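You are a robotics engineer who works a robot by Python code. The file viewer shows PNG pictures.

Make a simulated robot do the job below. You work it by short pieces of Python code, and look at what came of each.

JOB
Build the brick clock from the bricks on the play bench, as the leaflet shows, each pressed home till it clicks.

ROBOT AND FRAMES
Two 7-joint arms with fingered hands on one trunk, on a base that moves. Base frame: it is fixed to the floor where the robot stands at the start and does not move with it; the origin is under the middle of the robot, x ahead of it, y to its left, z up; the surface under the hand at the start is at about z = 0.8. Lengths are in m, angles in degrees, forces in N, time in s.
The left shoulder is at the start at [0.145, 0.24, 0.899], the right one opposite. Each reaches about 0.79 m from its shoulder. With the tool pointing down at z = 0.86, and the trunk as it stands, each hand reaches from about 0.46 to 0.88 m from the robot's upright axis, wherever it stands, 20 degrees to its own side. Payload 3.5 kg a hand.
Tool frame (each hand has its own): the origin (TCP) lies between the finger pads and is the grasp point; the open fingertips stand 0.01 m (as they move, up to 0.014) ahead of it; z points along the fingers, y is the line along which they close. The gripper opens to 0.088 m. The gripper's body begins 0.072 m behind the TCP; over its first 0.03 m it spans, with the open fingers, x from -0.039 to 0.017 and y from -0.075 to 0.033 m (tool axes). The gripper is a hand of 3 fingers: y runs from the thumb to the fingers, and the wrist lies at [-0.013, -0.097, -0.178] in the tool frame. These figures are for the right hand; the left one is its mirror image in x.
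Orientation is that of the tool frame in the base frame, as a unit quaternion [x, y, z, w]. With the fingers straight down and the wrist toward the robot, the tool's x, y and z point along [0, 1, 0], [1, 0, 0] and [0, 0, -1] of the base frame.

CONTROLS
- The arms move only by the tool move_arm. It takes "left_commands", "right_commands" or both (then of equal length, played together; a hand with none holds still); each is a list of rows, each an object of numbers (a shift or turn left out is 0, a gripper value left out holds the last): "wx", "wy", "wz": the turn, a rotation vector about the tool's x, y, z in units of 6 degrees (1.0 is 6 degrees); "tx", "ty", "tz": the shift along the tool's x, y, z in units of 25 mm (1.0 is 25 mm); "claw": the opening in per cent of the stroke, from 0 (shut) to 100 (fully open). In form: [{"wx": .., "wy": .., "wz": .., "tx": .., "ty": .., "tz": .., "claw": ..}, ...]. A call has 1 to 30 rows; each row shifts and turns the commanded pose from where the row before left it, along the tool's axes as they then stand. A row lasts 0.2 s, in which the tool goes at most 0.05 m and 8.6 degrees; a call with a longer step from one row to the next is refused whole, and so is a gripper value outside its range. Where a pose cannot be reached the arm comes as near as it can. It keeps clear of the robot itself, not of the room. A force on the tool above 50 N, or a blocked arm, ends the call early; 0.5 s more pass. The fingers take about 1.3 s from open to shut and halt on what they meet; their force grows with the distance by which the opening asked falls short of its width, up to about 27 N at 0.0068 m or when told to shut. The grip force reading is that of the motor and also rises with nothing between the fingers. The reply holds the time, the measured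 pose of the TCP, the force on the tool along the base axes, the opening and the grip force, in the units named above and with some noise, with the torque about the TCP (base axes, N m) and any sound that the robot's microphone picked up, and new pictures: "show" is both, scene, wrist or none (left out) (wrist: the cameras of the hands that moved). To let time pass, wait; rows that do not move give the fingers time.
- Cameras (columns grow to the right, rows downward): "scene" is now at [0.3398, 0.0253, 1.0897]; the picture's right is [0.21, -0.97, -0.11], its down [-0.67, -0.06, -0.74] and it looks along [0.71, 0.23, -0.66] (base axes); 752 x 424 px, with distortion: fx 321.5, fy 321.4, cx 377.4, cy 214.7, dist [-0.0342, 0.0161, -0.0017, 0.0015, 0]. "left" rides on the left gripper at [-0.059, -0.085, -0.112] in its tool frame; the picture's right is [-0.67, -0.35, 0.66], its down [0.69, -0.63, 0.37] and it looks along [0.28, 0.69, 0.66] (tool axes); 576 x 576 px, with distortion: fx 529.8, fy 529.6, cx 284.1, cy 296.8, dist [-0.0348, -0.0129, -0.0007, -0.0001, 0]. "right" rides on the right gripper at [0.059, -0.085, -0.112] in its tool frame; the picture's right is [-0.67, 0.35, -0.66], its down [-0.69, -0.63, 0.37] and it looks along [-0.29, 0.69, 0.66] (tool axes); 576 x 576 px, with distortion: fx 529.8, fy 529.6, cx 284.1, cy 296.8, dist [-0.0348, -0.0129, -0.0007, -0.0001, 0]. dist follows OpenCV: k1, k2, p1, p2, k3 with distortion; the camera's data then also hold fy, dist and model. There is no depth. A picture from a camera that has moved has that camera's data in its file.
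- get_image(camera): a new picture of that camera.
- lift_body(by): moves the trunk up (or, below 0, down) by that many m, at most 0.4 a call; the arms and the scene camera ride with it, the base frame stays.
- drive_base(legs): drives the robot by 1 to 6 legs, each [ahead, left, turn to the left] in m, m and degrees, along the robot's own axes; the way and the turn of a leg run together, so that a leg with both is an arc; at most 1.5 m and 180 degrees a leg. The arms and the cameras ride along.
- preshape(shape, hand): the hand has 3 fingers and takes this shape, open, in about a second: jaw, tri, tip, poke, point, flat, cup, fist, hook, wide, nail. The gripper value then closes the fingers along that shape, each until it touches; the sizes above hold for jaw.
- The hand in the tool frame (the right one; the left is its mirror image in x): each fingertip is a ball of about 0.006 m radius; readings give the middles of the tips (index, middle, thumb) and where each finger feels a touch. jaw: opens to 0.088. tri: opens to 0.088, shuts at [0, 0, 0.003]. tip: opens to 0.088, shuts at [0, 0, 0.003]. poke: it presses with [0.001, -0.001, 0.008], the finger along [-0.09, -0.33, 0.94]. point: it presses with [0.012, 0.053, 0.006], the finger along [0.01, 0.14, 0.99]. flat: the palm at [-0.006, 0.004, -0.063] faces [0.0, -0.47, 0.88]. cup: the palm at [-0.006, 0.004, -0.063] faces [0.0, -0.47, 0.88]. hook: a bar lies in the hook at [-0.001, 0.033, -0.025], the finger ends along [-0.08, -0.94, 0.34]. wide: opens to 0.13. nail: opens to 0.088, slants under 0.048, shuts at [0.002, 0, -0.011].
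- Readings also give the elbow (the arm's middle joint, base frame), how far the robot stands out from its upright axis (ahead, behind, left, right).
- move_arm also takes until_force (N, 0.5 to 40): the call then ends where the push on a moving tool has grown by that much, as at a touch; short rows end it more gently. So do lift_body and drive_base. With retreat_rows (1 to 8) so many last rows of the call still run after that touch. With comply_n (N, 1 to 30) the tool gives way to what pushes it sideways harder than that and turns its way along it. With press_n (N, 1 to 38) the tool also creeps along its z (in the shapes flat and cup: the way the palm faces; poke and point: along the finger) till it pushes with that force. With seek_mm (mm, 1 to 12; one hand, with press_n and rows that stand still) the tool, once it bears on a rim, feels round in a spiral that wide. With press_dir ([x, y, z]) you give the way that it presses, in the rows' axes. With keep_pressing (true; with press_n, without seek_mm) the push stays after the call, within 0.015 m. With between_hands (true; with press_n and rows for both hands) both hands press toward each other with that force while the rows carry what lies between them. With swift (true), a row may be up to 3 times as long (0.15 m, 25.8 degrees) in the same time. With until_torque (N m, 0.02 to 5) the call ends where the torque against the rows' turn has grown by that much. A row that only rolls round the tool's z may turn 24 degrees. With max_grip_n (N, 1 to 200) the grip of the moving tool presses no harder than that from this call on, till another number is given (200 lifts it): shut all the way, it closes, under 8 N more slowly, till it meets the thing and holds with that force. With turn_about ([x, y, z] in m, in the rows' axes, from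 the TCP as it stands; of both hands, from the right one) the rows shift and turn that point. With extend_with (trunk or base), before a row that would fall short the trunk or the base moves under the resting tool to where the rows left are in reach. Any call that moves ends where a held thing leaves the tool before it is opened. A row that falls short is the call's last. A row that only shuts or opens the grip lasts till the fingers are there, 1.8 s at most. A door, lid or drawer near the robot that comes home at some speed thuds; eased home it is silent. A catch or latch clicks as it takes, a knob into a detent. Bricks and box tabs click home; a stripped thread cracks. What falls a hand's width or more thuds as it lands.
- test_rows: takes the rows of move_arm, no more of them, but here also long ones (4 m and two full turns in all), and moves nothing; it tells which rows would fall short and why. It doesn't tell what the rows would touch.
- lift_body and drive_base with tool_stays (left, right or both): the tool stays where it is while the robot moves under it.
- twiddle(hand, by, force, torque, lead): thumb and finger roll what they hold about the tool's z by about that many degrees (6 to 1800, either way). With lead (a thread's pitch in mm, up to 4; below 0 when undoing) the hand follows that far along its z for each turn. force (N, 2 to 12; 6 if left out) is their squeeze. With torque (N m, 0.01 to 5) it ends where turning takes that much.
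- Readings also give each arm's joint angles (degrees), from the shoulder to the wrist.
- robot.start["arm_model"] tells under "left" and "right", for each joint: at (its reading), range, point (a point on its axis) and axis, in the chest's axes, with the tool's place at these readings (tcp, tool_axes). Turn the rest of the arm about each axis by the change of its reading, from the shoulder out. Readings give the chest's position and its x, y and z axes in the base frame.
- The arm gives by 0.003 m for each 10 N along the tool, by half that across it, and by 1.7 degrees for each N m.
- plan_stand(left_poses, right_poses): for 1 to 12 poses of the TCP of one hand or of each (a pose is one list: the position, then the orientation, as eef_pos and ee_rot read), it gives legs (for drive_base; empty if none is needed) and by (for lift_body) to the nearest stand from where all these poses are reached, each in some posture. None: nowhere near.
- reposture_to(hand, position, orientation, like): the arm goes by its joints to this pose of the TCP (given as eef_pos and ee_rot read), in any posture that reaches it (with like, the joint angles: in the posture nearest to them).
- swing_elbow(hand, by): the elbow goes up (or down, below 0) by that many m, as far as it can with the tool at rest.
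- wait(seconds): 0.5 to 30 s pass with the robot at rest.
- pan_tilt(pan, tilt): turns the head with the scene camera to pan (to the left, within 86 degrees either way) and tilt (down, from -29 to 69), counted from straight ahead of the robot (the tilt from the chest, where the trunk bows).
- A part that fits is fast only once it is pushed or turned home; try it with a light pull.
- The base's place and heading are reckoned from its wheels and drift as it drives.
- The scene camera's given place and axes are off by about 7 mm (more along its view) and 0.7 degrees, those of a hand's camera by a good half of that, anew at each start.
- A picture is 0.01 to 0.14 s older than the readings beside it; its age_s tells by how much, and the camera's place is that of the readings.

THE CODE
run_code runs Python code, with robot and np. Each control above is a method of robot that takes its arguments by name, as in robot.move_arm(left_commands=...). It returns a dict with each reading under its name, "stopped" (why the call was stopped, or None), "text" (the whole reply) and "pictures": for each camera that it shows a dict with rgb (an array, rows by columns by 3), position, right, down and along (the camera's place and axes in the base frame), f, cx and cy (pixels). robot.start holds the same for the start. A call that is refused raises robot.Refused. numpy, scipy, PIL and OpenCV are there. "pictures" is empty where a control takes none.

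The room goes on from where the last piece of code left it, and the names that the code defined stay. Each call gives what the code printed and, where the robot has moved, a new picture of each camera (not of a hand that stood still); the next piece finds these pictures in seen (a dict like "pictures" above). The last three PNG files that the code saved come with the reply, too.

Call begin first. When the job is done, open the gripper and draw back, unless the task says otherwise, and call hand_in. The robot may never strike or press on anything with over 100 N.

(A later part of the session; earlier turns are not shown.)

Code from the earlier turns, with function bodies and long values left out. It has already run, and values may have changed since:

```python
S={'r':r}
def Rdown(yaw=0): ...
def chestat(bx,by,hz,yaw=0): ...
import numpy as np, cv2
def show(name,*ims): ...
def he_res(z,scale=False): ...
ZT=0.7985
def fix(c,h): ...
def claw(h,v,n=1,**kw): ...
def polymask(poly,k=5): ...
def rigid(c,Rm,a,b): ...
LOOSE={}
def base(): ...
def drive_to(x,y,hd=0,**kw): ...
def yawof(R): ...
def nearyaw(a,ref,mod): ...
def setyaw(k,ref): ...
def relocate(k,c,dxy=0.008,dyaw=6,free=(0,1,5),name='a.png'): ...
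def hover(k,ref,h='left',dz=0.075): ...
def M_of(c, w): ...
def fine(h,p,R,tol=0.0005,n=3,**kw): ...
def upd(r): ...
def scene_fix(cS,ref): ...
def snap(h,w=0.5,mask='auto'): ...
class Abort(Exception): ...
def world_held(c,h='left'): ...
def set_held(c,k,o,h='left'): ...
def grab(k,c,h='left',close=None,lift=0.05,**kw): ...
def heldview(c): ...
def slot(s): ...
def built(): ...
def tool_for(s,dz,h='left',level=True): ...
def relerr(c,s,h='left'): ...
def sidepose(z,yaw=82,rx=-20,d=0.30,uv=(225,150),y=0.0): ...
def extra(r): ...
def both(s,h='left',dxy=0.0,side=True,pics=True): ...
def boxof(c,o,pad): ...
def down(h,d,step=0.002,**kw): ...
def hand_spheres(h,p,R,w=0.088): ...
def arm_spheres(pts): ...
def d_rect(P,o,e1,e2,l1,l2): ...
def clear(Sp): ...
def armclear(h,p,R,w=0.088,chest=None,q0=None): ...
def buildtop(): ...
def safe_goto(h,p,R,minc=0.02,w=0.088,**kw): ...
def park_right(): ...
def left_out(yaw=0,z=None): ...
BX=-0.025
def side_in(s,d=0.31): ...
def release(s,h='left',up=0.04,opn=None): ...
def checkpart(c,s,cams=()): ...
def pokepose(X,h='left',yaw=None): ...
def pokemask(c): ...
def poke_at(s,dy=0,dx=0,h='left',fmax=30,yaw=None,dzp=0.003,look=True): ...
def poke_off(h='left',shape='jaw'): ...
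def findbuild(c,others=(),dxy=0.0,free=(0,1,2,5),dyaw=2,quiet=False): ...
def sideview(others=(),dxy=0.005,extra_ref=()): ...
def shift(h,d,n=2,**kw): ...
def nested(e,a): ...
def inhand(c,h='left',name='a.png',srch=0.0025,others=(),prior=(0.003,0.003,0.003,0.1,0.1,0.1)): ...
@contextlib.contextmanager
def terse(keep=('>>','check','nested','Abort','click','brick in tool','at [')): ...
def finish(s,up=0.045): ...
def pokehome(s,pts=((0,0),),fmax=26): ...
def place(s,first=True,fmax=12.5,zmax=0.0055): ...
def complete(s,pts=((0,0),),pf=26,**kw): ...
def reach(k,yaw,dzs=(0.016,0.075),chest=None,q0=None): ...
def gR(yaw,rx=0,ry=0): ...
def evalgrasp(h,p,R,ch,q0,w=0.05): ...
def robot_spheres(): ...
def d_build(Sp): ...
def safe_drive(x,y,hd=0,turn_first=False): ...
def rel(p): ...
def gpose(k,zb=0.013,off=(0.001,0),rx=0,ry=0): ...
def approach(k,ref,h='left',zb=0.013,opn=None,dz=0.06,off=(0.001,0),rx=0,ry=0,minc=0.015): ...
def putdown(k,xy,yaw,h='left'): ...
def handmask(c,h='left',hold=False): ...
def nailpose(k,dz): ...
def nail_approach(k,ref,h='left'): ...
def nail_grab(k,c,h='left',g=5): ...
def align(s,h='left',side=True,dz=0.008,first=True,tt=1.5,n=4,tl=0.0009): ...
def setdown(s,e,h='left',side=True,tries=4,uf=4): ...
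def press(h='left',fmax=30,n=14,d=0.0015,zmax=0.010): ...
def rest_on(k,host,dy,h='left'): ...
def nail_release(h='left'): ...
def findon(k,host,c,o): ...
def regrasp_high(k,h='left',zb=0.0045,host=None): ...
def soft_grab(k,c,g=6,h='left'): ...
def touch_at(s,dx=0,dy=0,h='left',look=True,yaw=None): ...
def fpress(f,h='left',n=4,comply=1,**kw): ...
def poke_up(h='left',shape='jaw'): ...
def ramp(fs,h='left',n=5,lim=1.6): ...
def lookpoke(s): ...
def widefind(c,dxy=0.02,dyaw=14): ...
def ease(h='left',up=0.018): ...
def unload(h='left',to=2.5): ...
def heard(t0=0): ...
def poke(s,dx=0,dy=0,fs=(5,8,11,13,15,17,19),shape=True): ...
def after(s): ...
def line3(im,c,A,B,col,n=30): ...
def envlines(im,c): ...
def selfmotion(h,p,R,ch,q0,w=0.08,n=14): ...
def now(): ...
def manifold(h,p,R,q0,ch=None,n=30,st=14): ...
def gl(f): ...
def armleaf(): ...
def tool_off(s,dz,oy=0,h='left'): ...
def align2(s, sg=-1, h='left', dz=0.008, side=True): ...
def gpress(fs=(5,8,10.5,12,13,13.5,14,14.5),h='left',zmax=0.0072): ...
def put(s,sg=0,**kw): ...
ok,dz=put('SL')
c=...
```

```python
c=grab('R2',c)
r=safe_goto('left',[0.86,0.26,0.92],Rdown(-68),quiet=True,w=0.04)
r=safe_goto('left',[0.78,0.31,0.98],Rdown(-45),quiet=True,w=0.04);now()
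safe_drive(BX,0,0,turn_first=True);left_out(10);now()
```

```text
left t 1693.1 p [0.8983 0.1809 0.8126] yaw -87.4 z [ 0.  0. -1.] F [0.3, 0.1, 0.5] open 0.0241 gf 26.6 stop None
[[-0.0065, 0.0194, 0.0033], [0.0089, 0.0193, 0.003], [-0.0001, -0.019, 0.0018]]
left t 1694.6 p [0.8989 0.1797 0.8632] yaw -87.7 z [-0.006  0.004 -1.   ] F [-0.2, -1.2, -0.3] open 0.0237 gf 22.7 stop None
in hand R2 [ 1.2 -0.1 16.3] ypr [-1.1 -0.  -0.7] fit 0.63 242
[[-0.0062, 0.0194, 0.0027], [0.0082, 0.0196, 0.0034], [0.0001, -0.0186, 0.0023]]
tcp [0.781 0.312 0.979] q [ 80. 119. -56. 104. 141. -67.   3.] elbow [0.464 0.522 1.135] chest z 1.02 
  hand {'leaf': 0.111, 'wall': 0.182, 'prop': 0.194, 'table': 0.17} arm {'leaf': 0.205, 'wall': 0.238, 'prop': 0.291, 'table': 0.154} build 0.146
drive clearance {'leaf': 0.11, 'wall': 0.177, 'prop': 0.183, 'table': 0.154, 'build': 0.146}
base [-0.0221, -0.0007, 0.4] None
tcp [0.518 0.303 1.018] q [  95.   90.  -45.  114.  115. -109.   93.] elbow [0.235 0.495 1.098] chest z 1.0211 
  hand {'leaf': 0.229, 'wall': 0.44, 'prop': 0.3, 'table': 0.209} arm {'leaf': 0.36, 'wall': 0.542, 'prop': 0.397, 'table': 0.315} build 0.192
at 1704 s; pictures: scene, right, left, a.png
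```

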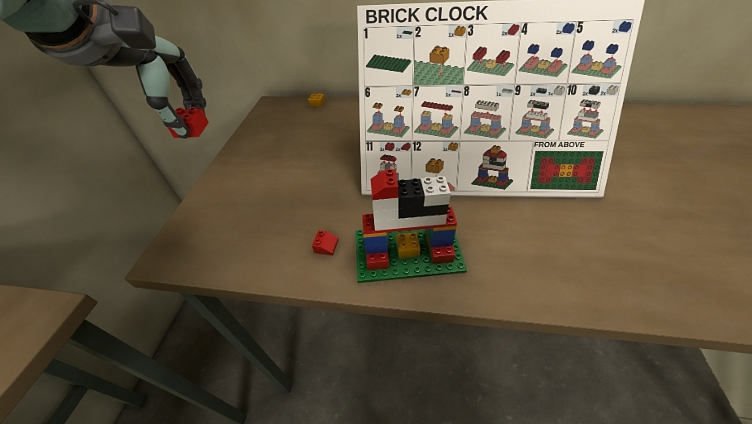

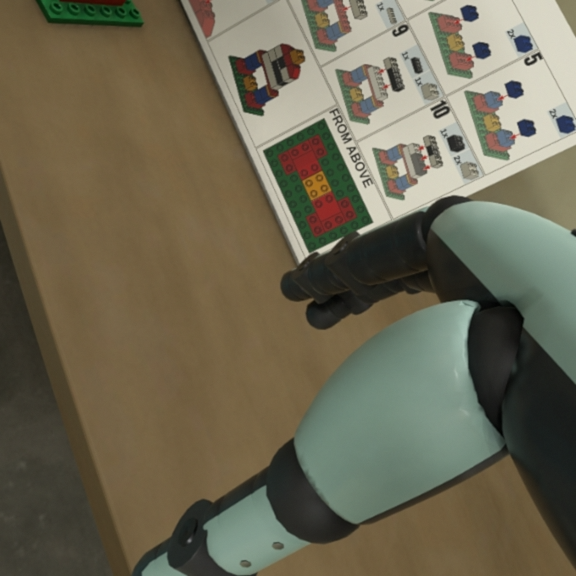

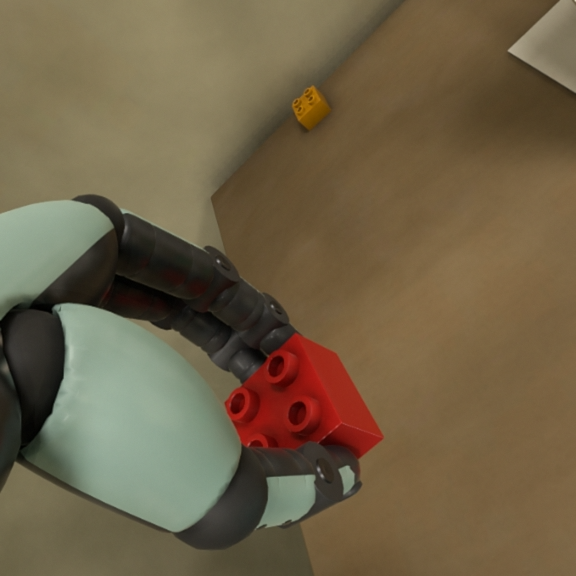

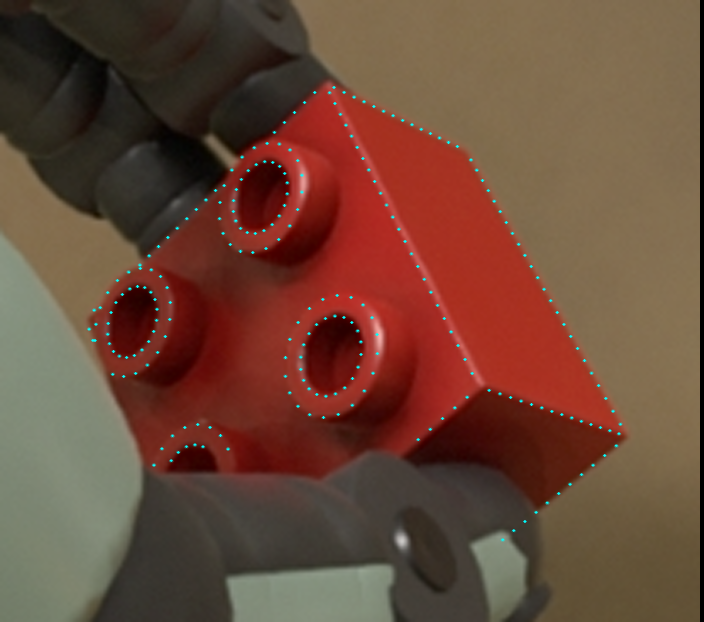

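```python
ok,dz=put('R11',sg=-1);print(ok,dz)
```

```text
build [524.   40.6 799.9] 14.58 moved [-0.4 -1.1  0.6] fit 0.53 2107
build [523.9  40.4 800.1] 14.53 moved [-0.1 -0.2  0.3] fit 0.53 2116
build [524.7  41.9 800.1] 14.57 moved [ 0.9  1.5 -0. ] fit 0.52 2329
build [523.6  40.2 799.8] 14.52 moved [-1.2 -1.7 -0.4] fit 0.51 1976
build [524.5  40.  800. ] 14.59 moved [ 1.  -0.2  0.3] fit 0.53 2056
aligned [ 0.  -0.4  7.8] [-0.2  0.  -0.3]
nested True
set [-0.1 -0.2  3.3] [0.  0.  0.6] in tool [ 1.8 -1.6 13.6]
  fpress 5 t 1721.7 F [0.7, 0.9, 3.8] [0.38, 0.18, 3.93] d [-0.1  0.  -0.5] rot [-0.1 -0.1  0. ] tip [-0.0041, 0.018, 0.003]
  fpress 8 t 1722.7 F [0.1, -0.2, 8.3] [0.01, -0.03, 6.7] d [-0.4 -0.1  0.1] rot [-0.   0.   0.1] tip [-0.0041, 0.018, 0.003]
  fpress 10.5 t 1723.7 F [0.9, 0.2, 9.8] [0.56, 0.19, 9.18] d [ 0.  -0.1 -0.4] rot [-0.1 -0.1  0. ] tip [-0.0041, 0.018, 0.003]
  fpress 12 t 1724.7 F [1.6, 0.4, 9.4] [1.03, 0.06, 9.86] d [-0.1  0.4 -1.8] rot [0. 0. 0.] tip [-0.0041, 0.018, 0.003]
  fpress 13 t 1725.7 F [0.9, 0.7, 12.0] [1.02, -0.1, 10.7] d [-0.7 -0.4 -1.4] rot [0. 0. 0.] tip [-0.0041, 0.018, 0.003]
  >> heard: click
  fpress 13.5 t 1726.7 F [0.4, 1.2, 13.3] [0.57, 1.22, 12.48] d [ 0.1  0.7 -0.4] rot [-0.   0.2 -0. ] tip [-0.0058, 0.0175, 0.0027]
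build [524.3  40.1 799.3] 14.45 moved [0.  1.3 0.2] fit 0.56 1708
check R11 dz -0.17 mm tilt [ 0.5 -0. ] 0.52 591
sounds [(1726.7, 'heard: click')]
True -0.00016789634655960014
at 1733 s; pictures: scene, right, left, a.png, b.png
```

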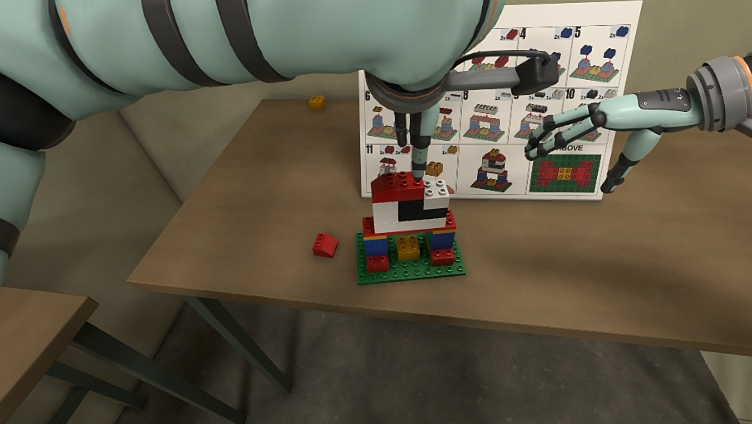

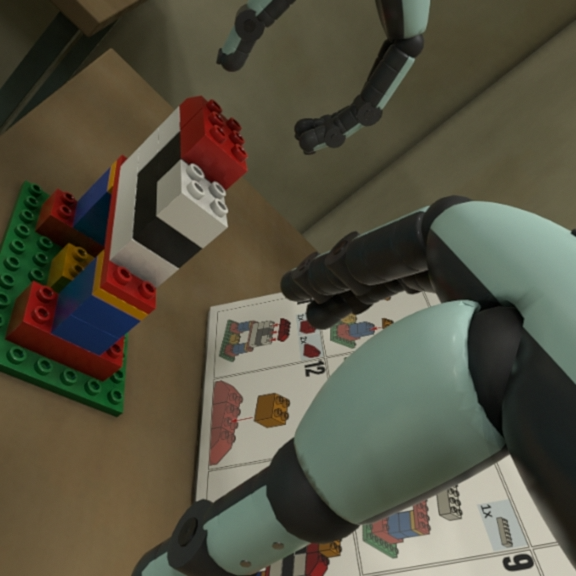

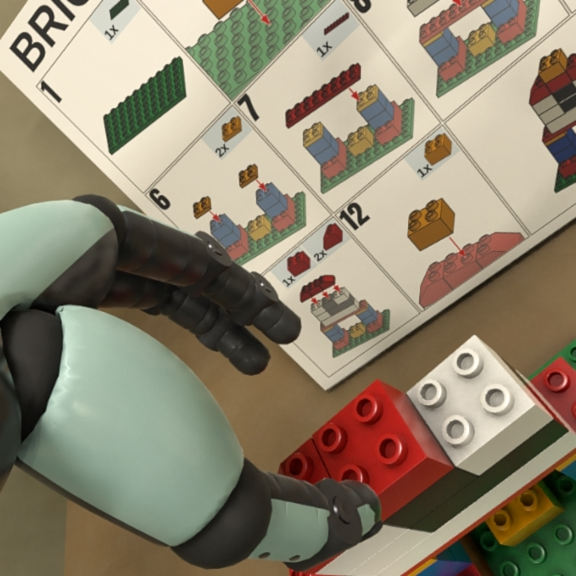

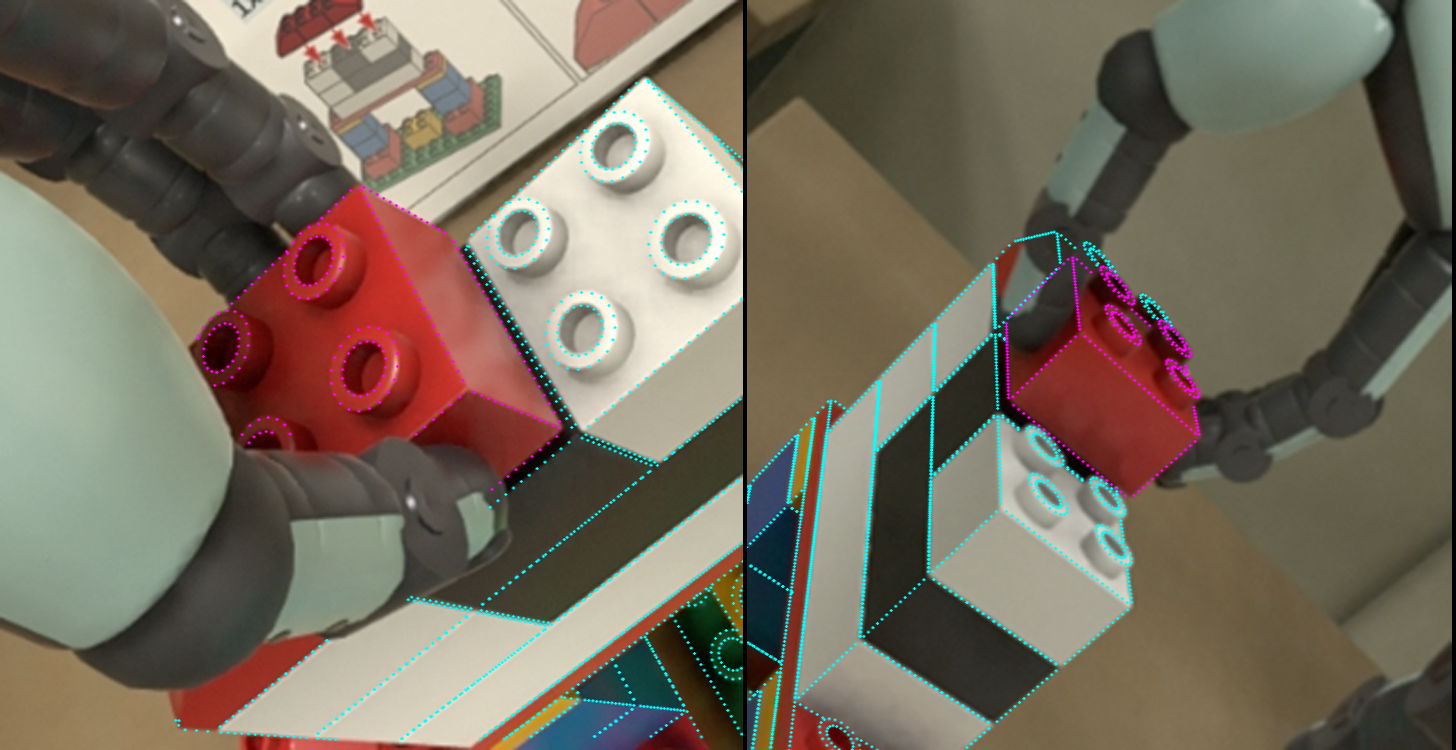

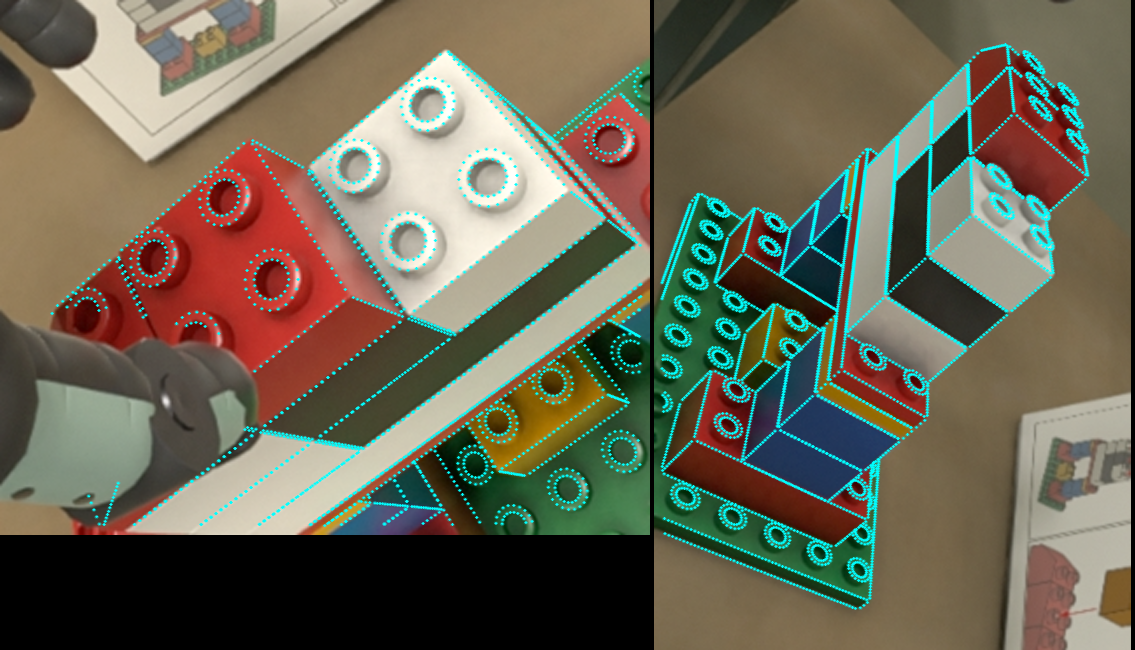

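```python
left_out(0)
pg,Rg=gpose('Sa',0.009,(0.001,0))
cl=[round(d_build(hand_spheres('left',pg+[0,0,dz],Rg,0.05)),3) for dz in (0,0.03,0.06,0.1,0.15,0.2)];print(cl)
assert min(cl)>0.025
with terse(): c=approach('Sa',0,zb=0.009,off=(0.001,0))
now()
```

```text
[0.024, 0.024, 0.033, 0.043, 0.047, 0.066]
Traceback (most recent call last):
  File "code178", line 4, in <module>
    assert min(cl)>0.025
           ^^^^^^^^^^^^^
AssertionError
at 1737 s; pictures: scene, left
```

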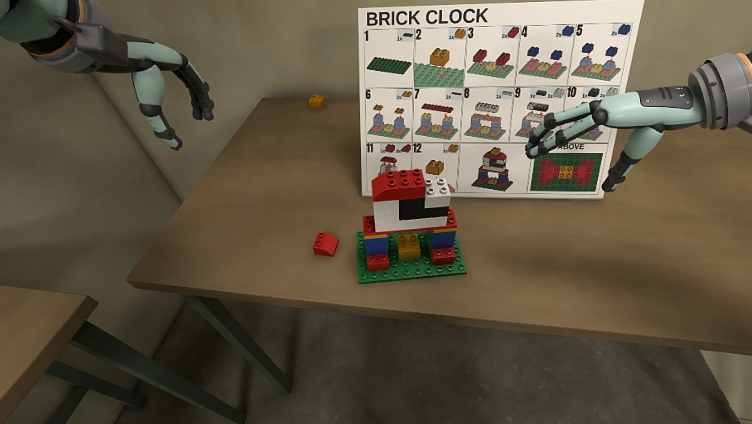

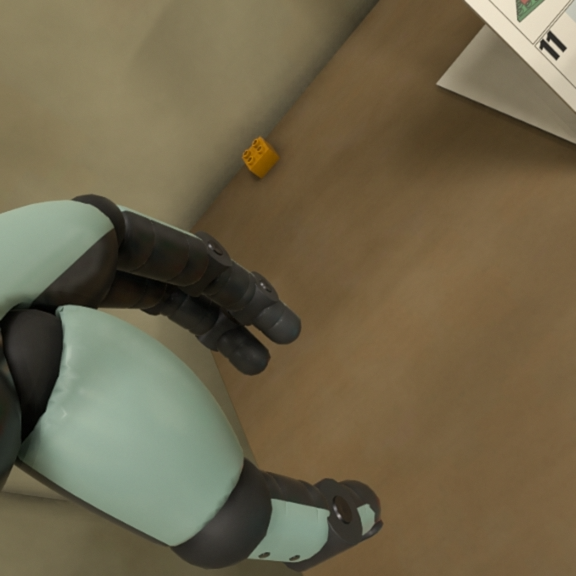

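```python
def d_parts(Sp):
    d=9
    for m,t,R in built():
        q=(Sp[:,:3]-t)@R;hh=m['h']+0.004
        e=np.maximum(np.abs(q-[0,0,hh/2])-[m['nx']*0.008,m['ny']*0.008,hh/2],0);d=min(d,float((np.linalg.norm(e,axis=1)-Sp[:,3]).min()))
    return d
cl=[round(d_parts(hand_spheres('left',pg+[0,0,dz],Rg,0.05)),3) for dz in (0,0.03,0.06,0.1,0.15,0.2)];print(cl)
assert min(cl)>0.03
with terse(): c=approach('Sa',0,zb=0.009,off=(0.001,0))
now()
```

```text
[0.029, 0.039, 0.057, 0.063, 0.071, 0.086]
Traceback (most recent call last):
  File "code179", line 8, in <module>
    assert min(cl)>0.03
           ^^^^^^^^^^^^
AssertionError
at 1737 s; pictures: none, as the robot has not moved
```

```python
Sp=hand_spheres('left',pg,Rg,0.05);ds=[d_parts(Sp[i:i+1]) for i in range(len(Sp))];i=int(np.argmin(ds));print('nearest sphere',np.round(Sp[i],3),'least above 4 cm',round(min(d for d,s_ in zip(ds,Sp) if s_[2]>ZT+0.04),3))
with terse(): c=approach('Sa',0,zb=0.009,off=(0.001,0))
now()
c=grab('Sa',c);print(S['r'].get('left_touch'))
```

```text
nearest sphere [0.551 0.166 0.818 0.008] least above 4 cm 0.038
Sa at [0.5161 0.1697 0.7985] yaw -1.6 moved [-1.4 -3.6  0. ] sc 0.62 0.65 272
Sa at [0.5169 0.1706 0.7985] yaw -1.7 moved [0.8 1.  0. ] sc 0.63 0.59 222
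Sa at [0.5156 0.1701 0.7985] yaw -1.8 moved [-1.3 -0.5  0. ] sc 0.63 0.58 198
brick in tool [ 1.3 -1.2 13.1] tips [[-0.0047, 0.0314, 0.003], [0.0106, 0.0296, 0.0032], [-0.0008, -0.031, 0.0018]]
tcp [0.517 0.169 0.812] q [ 76.  66. -57. 124.  77. -97. 103.] elbow [0.309 0.448 0.983] chest z 1.0265 
  hand {'leaf': 0.077, 'wall': 0.444, 'prop': 0.251, 'table': 0.002} arm {'leaf': 0.233, 'wall': 0.544, 'prop': 0.318, 'table': 0.136} build 0.025
left t 1747.3 p [0.5167 0.1688 0.8116] yaw -1.9 z [-0.006  0.003 -1.   ] F [0.3, -0.6, -0.5] open 0.0235 gf 24.6 stop None
[[-0.0039, 0.0189, 0.0034], [0.0087, 0.0198, 0.0026], [-0.0004, -0.019, 0.0025]]
left t 1748.7 p [0.5158 0.1682 0.8612] yaw -1.9 z [-0.006  0.003 -1.   ] F [0.7, -0.5, -0.3] open 0.0235 gf 19.7 stop None
in hand Sa [ 1.6 -1.4 12.1] ypr [-0.1 -0.1 -1.4] fit 0.7 161
[[-0.0039, 0.0189, 0.0034], [0.01, 0.0195, 0.0034], [0.0017, -0.0192, 0.0019]]
[[-0.0037, 0.0163, 0.0031], [0.01, 0.015, 0.0027], [0.0002, -0.0156, 0.0019]]
at 1749 s; pictures: scene, left, a.png
```

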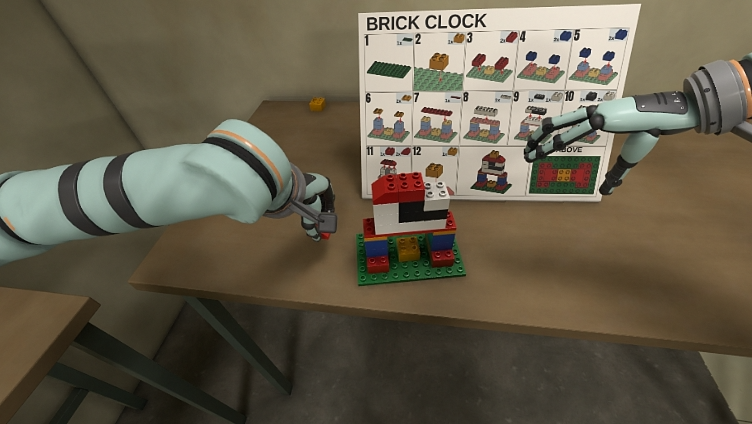

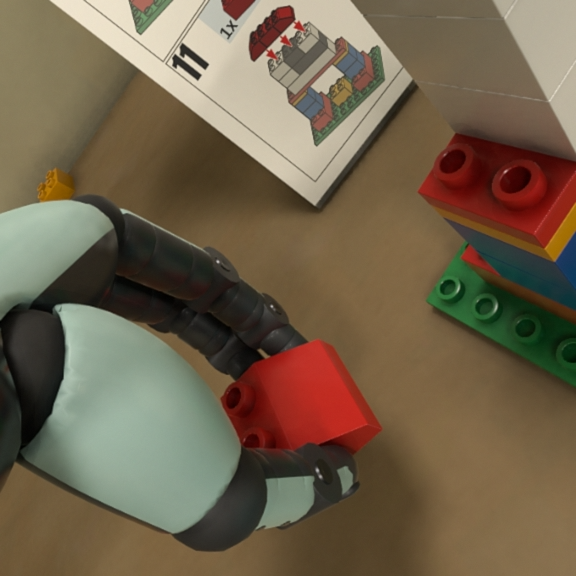

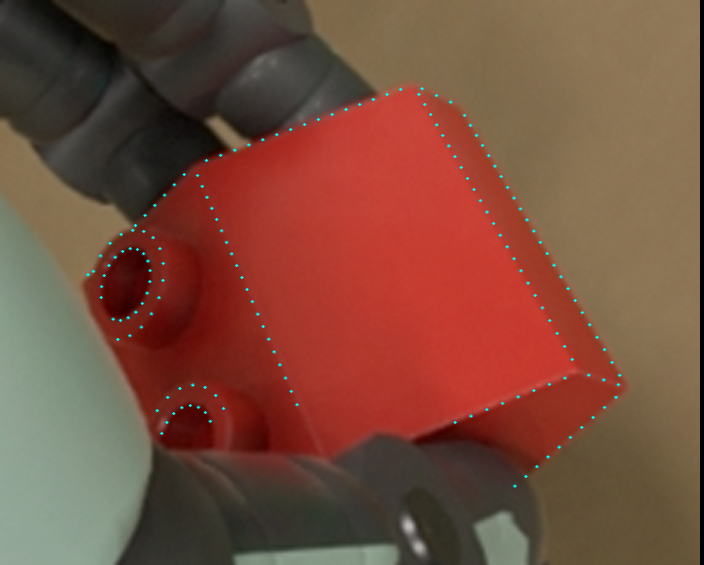

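```python
left_out(12)
ok,dz=put('SR',sg=-1);print(ok,dz)
```

```text
build [523.2  39.6 799.1] 14.38 moved [-1.1 -0.5 -0.2] fit 0.5 2281
build [523.2  39.6 799.2] 14.36 moved [ 0.  -0.   0.1] fit 0.5 2275
build [523.8  40.3 798.5] 14.49 moved [ 0.5  0.7 -0.7] fit 0.55 2209
build [524.5  41.4 798.8] 14.47 moved [0.7 1.  0.3] fit 0.53 2168
aligned [-0.3 -0.2  8.4] [ 0.3  0.4 -0.2]
nested True
set [ 0.2 -0.4  3.4] [-0.1  0.6 -0.7] in tool [ 1.2 -0.5 11.3]
  fpress 5 t 1770.6 F [-0.2, 0.1, 5.8] [0.36, 0.07, 3.84] d [-0.1  0.4 -0.5] rot [0. 0. 0.] tip [-0.0061, 0.0181, 0.0035]
  fpress 8 t 1771.7 F [0.0, 1.0, 7.5] [0.25, 0.94, 6.84] d [-0.9 -0.2 -1.2] rot [ 0.5 -0.1 -0.3] tip [-0.0061, 0.0181, 0.0035]
  fpress 10.5 t 1772.7 F [0.7, 1.0, 11.1] [0.86, 0.6, 9.38] d [ 0.  -0.1 -0.4] rot [-0.3  0.   0.1] tip [-0.0061, 0.0181, 0.0035]
  fpress 12 t 1773.7 F [0.2, 1.0, 10.1] [0.69, 0.91, 9.77] d [-0.2  0.6 -1.7] rot [ 0.1 -0.1 -0. ] tip [-0.0061, 0.0181, 0.0035]
  >> heard: click
  fpress 13 t 1774.7 F [1.3, 1.0, 11.4] [0.79, 0.96, 10.59] d [ 0.8 -1.  -1.5] rot [-0.1 -0.1 -0. ] tip [-0.0061, 0.0181, 0.0035]
build [523.9  41.9 798.6] 14.71 moved [-1.2  0.5 -0.7] fit 0.52 1962
check SR dz 0.11 mm tilt [-0.3 -0.1] 0.52 488
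sounds [(1774.7, 'heard: click')]
True 0.00010557852436665624
at 1781 s; pictures: scene, right, left, a.png, b.png
```

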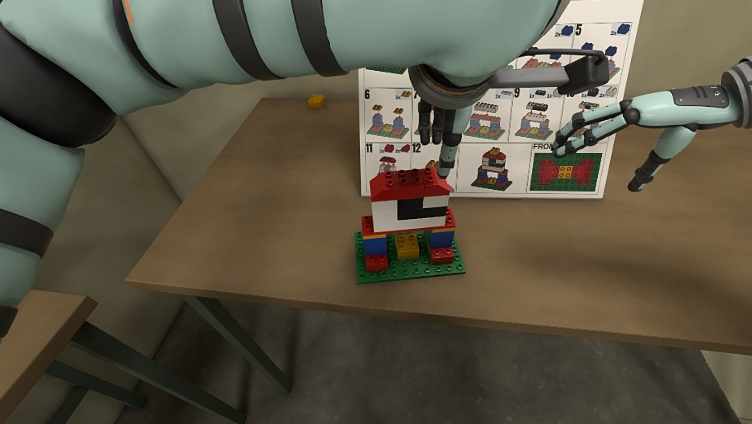

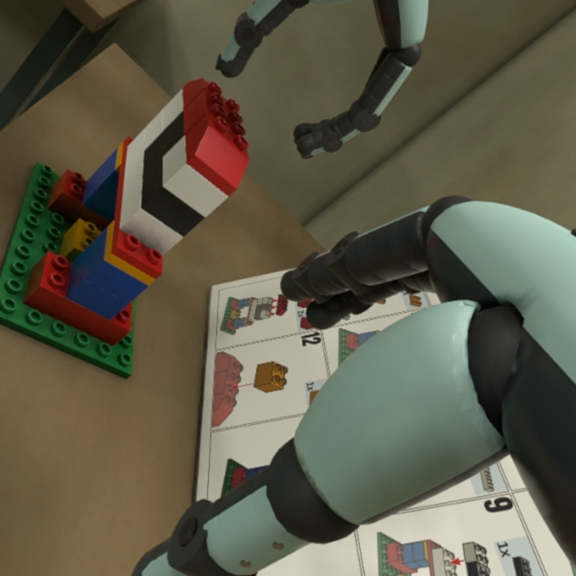

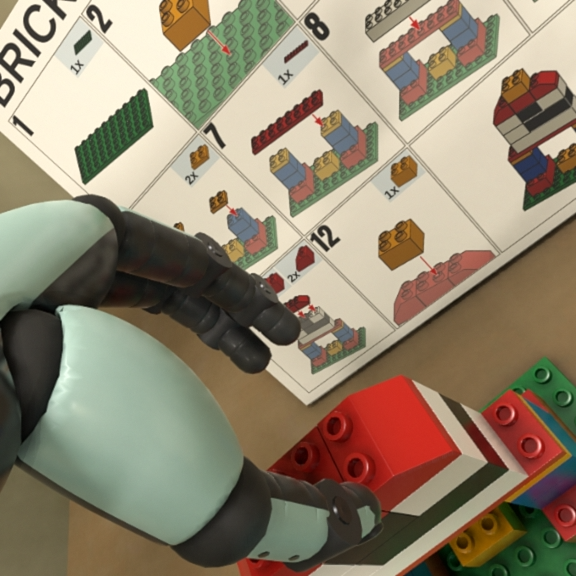

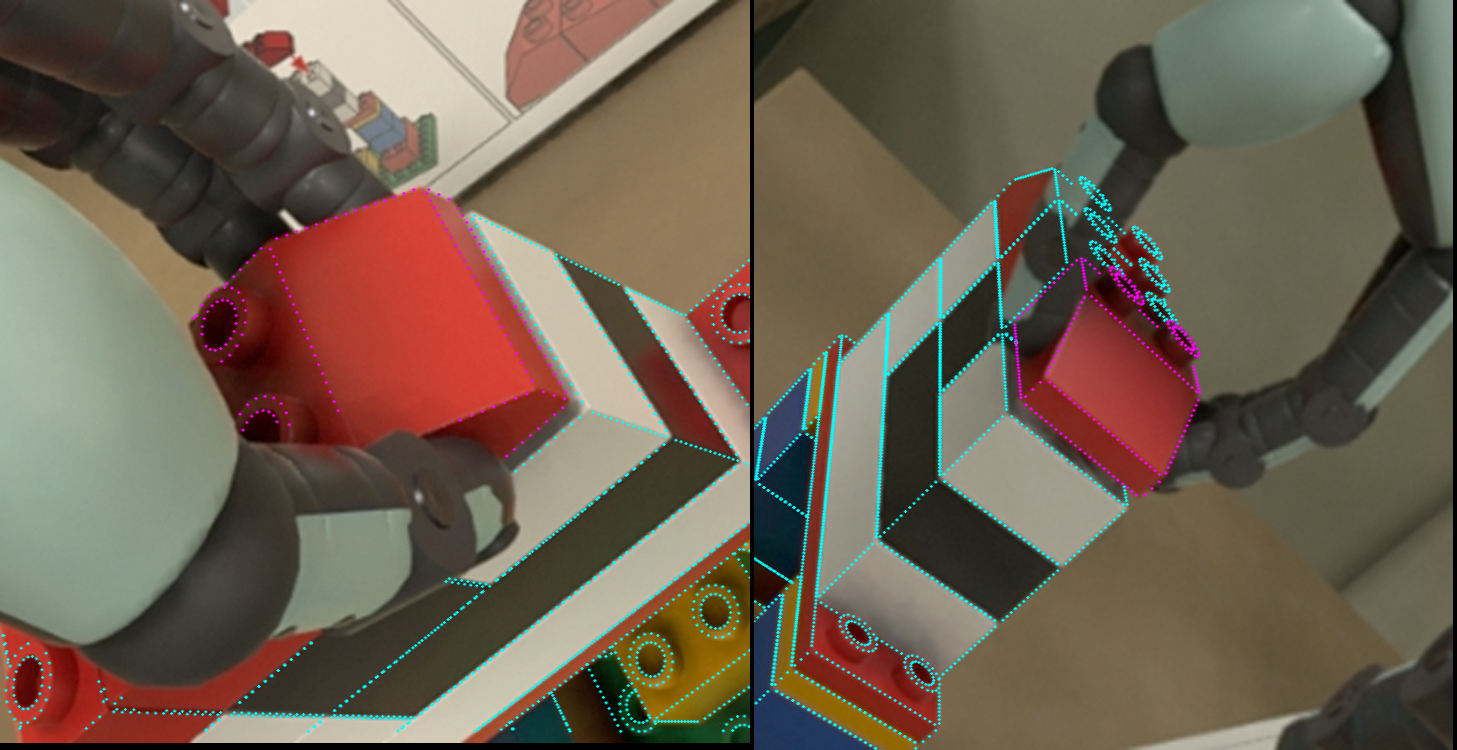

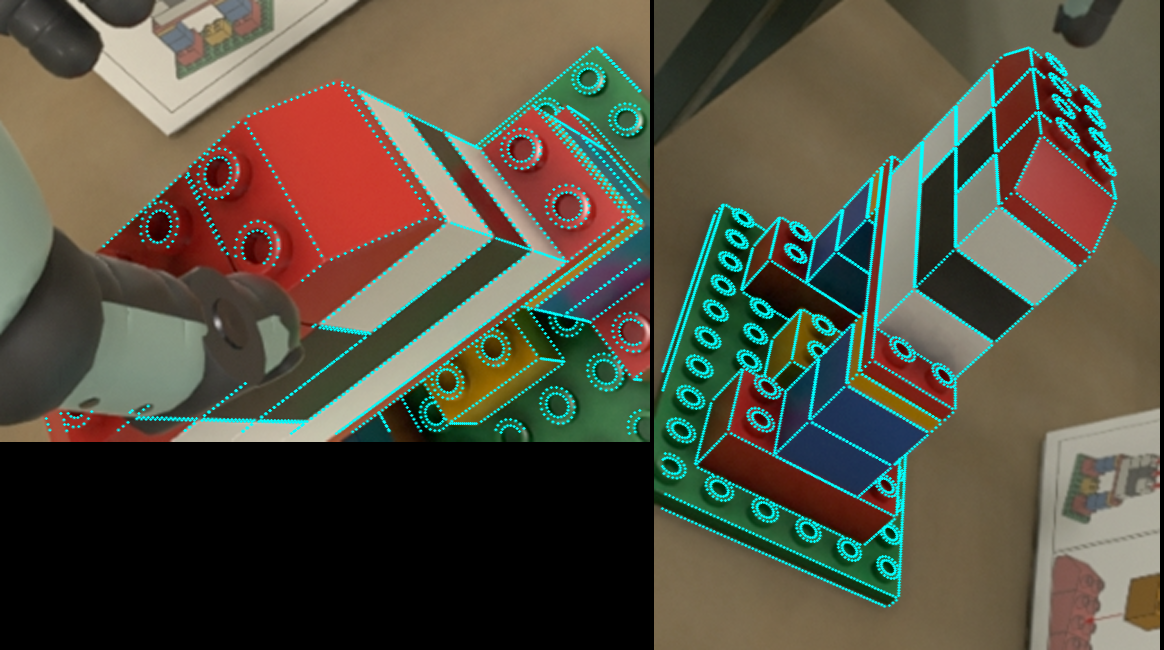

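```python
left_out(0);park_right()
for st in ((0.16,0.09,-22),(0.16,0.14,-22),(0.16,0.14,-28)):
    out=[evalgrasp('left',LOOSE['Yb'][1]+[0,0,dz],gR(-91.4,0,20),chestat(st[0],st[1],1.022,st[2]),[80,80,-50,70,130,-80,0]) for dz in (0.015,0.07)]
    print(st,[None if o is None else (np.round(o[0]).astype(int).tolist(),{k:round(float(v),3) for k,v in o[2].items()}) for o in out])
safe_goto('left',rel([0.46,0.40,0.99]),Rdown(-25),quiet=True)
safe_drive(0.16,0.13,-24);now()
r=safe_goto('left',[0.88,0.32,0.92],gR(-70,0,12),quiet=True,w=0.05);now()
c=snap('left');relocate('Yb',c,dxy=0.012)
```

```text
(0.16, 0.09, -22) [([67, 60, -2, 36, 114, -103, -68], {'leaf': 0.183, 'wall': 0.032, 'prop': 0.225, 'table': 0.003, 'armtab': 0.096}), ([72, 63, -4, 36, 117, -109, -61], {'leaf': 0.186, 'wall': 0.032, 'prop': 0.233, 'table': 0.058, 'armtab': 0.122})]
(0.16, 0.14, -22) [([65, 59, -8, 45, 115, -97, -62], {'leaf': 0.217, 'wall': 0.032, 'prop': 0.225, 'table': 0.003, 'armtab': 0.085}), ([71, 62, -9, 45, 118, -103, -55], {'leaf': 0.208, 'wall': 0.032, 'prop': 0.233, 'table': 0.058, 'armtab': 0.111})]
(0.16, 0.14, -28) [([53, 67, -1, 51, 119, -97, -60], {'leaf': 0.221, 'wall': 0.032, 'prop': 0.225, 'table': 0.003, 'armtab': 0.079}), ([58, 70, -2, 52, 122, -103, -54], {'leaf': 0.208, 'wall': 0.032, 'prop': 0.233, 'table': 0.058, 'armtab': 0.106})]
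drive clearance {'leaf': 0.097, 'wall': 0.217, 'prop': 0.168, 'table': 0.154, 'build': 0.172}
base [0.1625, 0.1287, -23.8] None
tcp [0.742 0.308 0.989] q [ 69. 127. -46. 115. 145. -60.   3.] elbow [0.444 0.549 1.166] chest z 1.0229 
  hand {'leaf': 0.102, 'wall': 0.223, 'prop': 0.187, 'table': 0.18} arm {'leaf': 0.221, 'wall': 0.273, 'prop': 0.303, 'table': 0.155} build 0.171
tcp [0.879 0.322 0.921] q [ 69. 100. -46.  84. 138. -69. -29.] elbow [0.56  0.523 1.079] chest z 1.0228 
  hand {'leaf': 0.145, 'wall': 0.102, 'prop': 0.208, 'table': 0.111} arm {'leaf': 0.196, 'wall': 0.135, 'prop': 0.288, 'table': 0.154} build 0.171
Yb at [0.9568 0.3279 0.7985] yaw -0.3 moved [-3.2  2.4  0. ] sc 0.70 0.58 197
at 1794 s; pictures: scene, right, left, a.png
```

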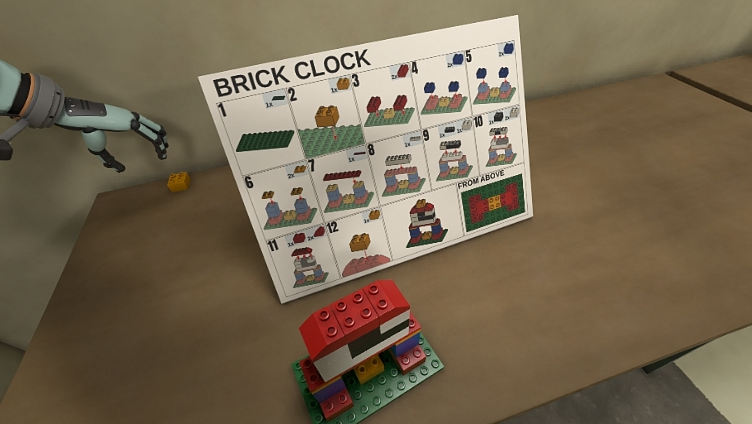

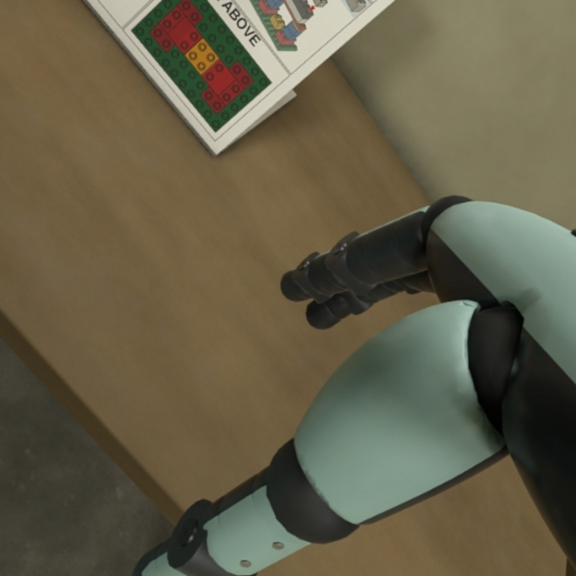

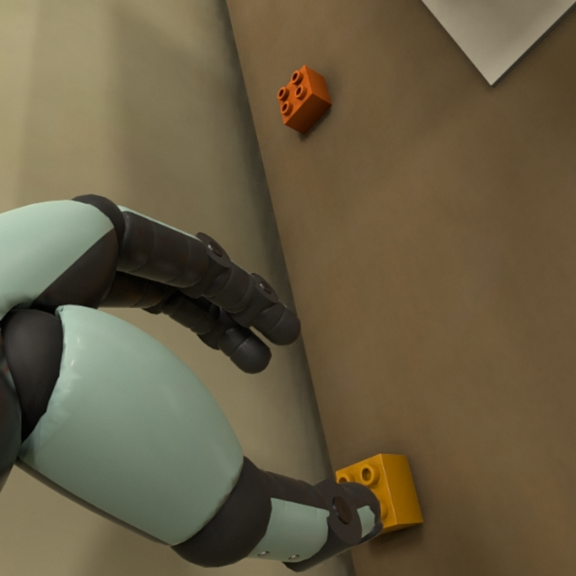

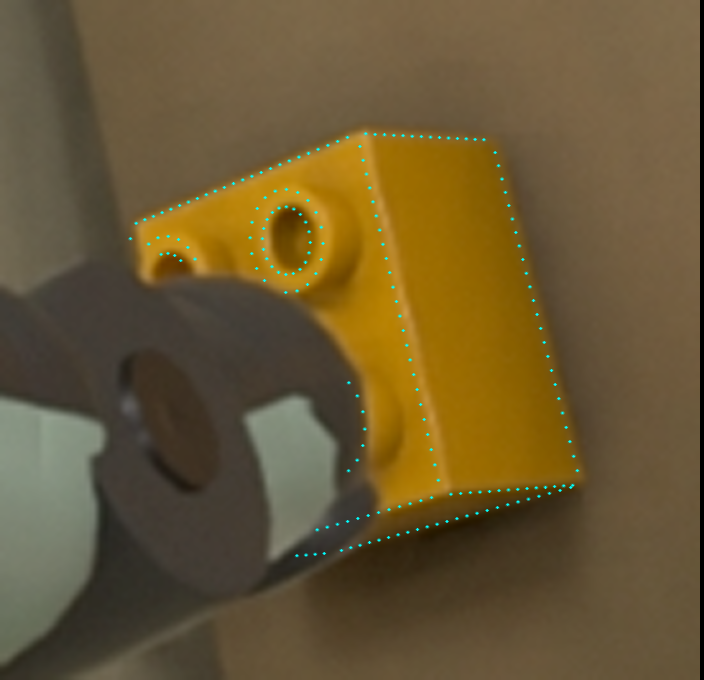

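```python
with terse(): c=approach('Yb',-91,zb=0.012,dz=0.05,ry=20)
now()
```

```text
Yb at [0.9571 0.3279 0.7985] yaw -90.1 moved [0.3 0.  0. ] sc 0.68 0.6 339
Yb at [0.9554 0.3274 0.7985] yaw -90.7 moved [-1.7 -0.5  0. ] sc 0.63 0.5 320
Yb at [0.9564 0.3274 0.7985] yaw -90.5 moved [ 1.1 -0.1  0. ] sc 0.69 0.57 251
brick in tool [-2.1 -1.1 14.2] tips [[-0.0048, 0.029, 0.004], [0.0088, 0.0317, 0.0025], [-0.0004, -0.031, 0.0033]]
tcp [0.954 0.326 0.813] q [ 66.  76. -41.  52. 141. -79. -70.] elbow [0.617 0.462 0.991] chest z 1.0237 
  hand {'leaf': 0.227, 'wall': 0.038, 'prop': 0.223, 'table': 0.002} arm {'leaf': 0.229, 'wall': 0.053, 'prop': 0.308, 'table': 0.133} build 0.172
at 1803 s; pictures: scene, left, a.png
```

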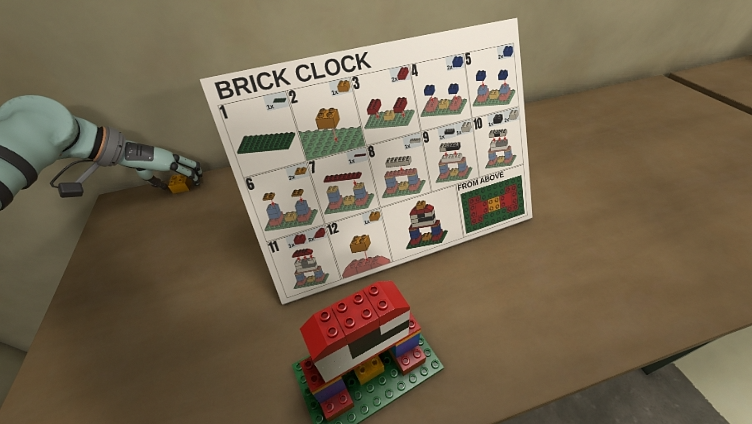

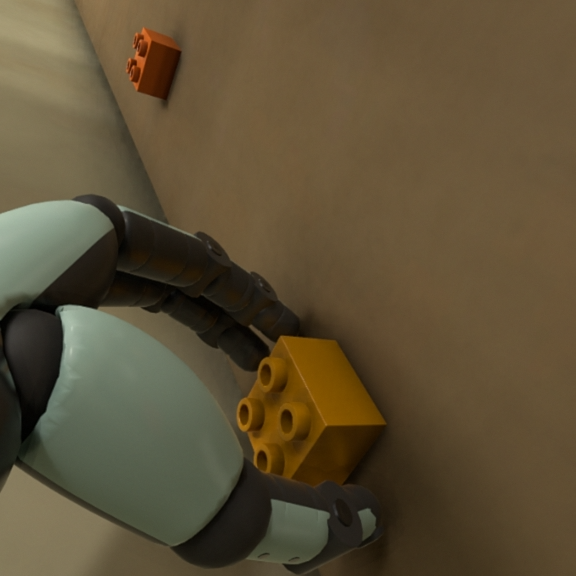

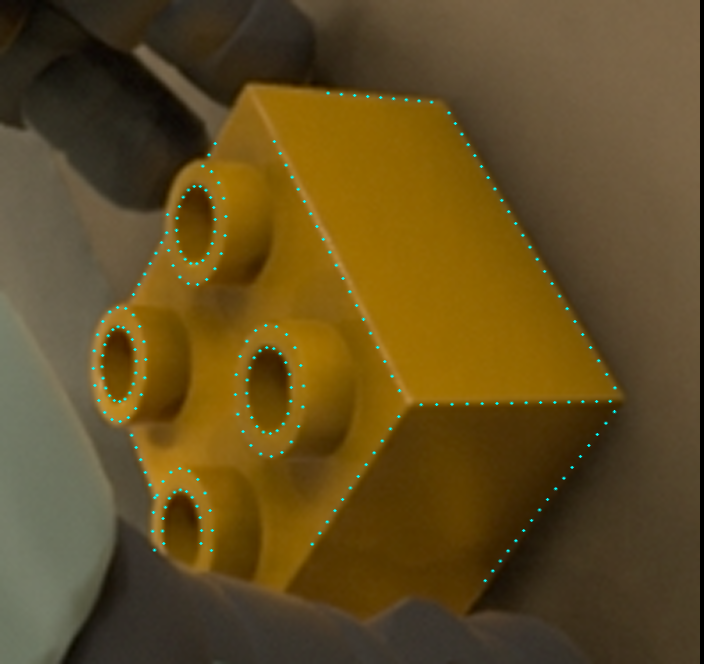

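```python
c=grab('Yb',c)
r=safe_goto('left',[0.88,0.32,0.92],gR(-70,0,15),quiet=True,w=0.04)
r=safe_goto('left',[0.80,0.33,0.96],gR(-48,0,15),quiet=True,w=0.04);now()
safe_drive(BX,0,0,turn_first=True);now()
c=snap('left');inhand(c,srch=0.002,name=None)
putdown('Yb',(0.63,0.38),-15);now()
```

```text
left t 1803.9 p [0.9536 0.3263 0.8127] yaw -90.6 z [ 0.341 -0.01  -0.94 ] F [0.5, -0.2, 0.9] open 0.0229 gf 24.7 stop None
[[-0.0078, 0.0182, 0.0033], [0.0089, 0.0193, 0.0025], [0.0006, -0.0194, 0.0022]]
left t 1805.3 p [0.9541 0.3279 0.8629] yaw -90.9 z [ 0.341 -0.01  -0.94 ] F [0.1, -0.2, -0.4] open 0.0226 gf 19.5 stop None
in hand Yb [-3.8 -0.3 13.7] ypr [ -0.7   0.5 -21.1] fit 0.64 234
[[-0.006, 0.018, 0.0026], [0.0089, 0.0193, 0.0025], [-0.0003, -0.0201, 0.0025]]
tcp [0.8   0.331 0.96 ] q [ 63. 122. -44. 113. 120. -53.   6.] elbow [0.472 0.546 1.154] chest z 1.0237 
  hand {'leaf': 0.117, 'wall': 0.17, 'prop': 0.204, 'table': 0.15} arm {'leaf': 0.193, 'wall': 0.251, 'prop': 0.277, 'table': 0.154} build 0.173
drive clearance {'leaf': 0.117, 'wall': 0.166, 'prop': 0.172, 'table': 0.15, 'build': 0.173}
base [-0.0218, 0.0013, -0.0] None
tcp [0.486 0.44  0.959] q [ 63. 122. -44. 113. 121. -53.   6.] elbow [0.099 0.506 1.154] chest z 1.0242 
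  hand {'leaf': 0.313, 'wall': 0.472, 'prop': 0.41, 'table': 0.149} arm {'leaf': 0.436, 'wall': 0.575, 'prop': 0.498, 'table': 0.291} build 0.286
in hand Yb [-1.4 -1.8 13.4] ypr [ -0.2   0.4 -20. ] fit 0.64 222
in hand Yb [-1.9 -2.  15.2] ypr [ -0.3   0.4 -20. ] fit 0.65 224
bottom 0.8032933512877605 [-14.83961671  -0.127147     0.15767231]
  >> stopped in row 9 (left hand): the force on the tool changed by as much as was asked; the commanded pose now lies on the row's line, as far along as the tool got
left t 1818.7 p [0.6302 0.3774 0.8122] yaw -14.6 z [ 0.098  0.33  -0.939] F [0.7, 0.2, 0.1] open 0.0227 gf 19.8 stop stopped in row 9 (left hand): the force on the tool changed by as much as was asked; the commanded pose now lies on the row's line, as far along as the tool got
in hand Yb [-0.5 -0.4 15.3] ypr [ -0.7   0.1 -20.4] fit 0.61 224
left t 1822.4 p [0.6299 0.3801 0.8628] yaw -14.7 z [ 0.097  0.331 -0.938] F [1.1, 0.0, -0.4] open 0.0498 gf 0.1 stop None
Yb at [0.63   0.3806 0.7985] yaw -15.2 moved [-1.2 -1.3  0. ] sc 0.66 0.6 335
tcp [0.63  0.38  0.862] q [ 68.  77. -41.  96.  79. -78.  39.] elbow [0.265 0.489 1.006] chest z 1.026 
  hand {'leaf': 0.181, 'wall': 0.329, 'prop': 0.284, 'table': 0.052} arm {'leaf': 0.246, 'wall': 0.439, 'prop': 0.325, 'table': 0.164} build 0.166
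at 1823 s; pictures: scene, right, left, a.png
```

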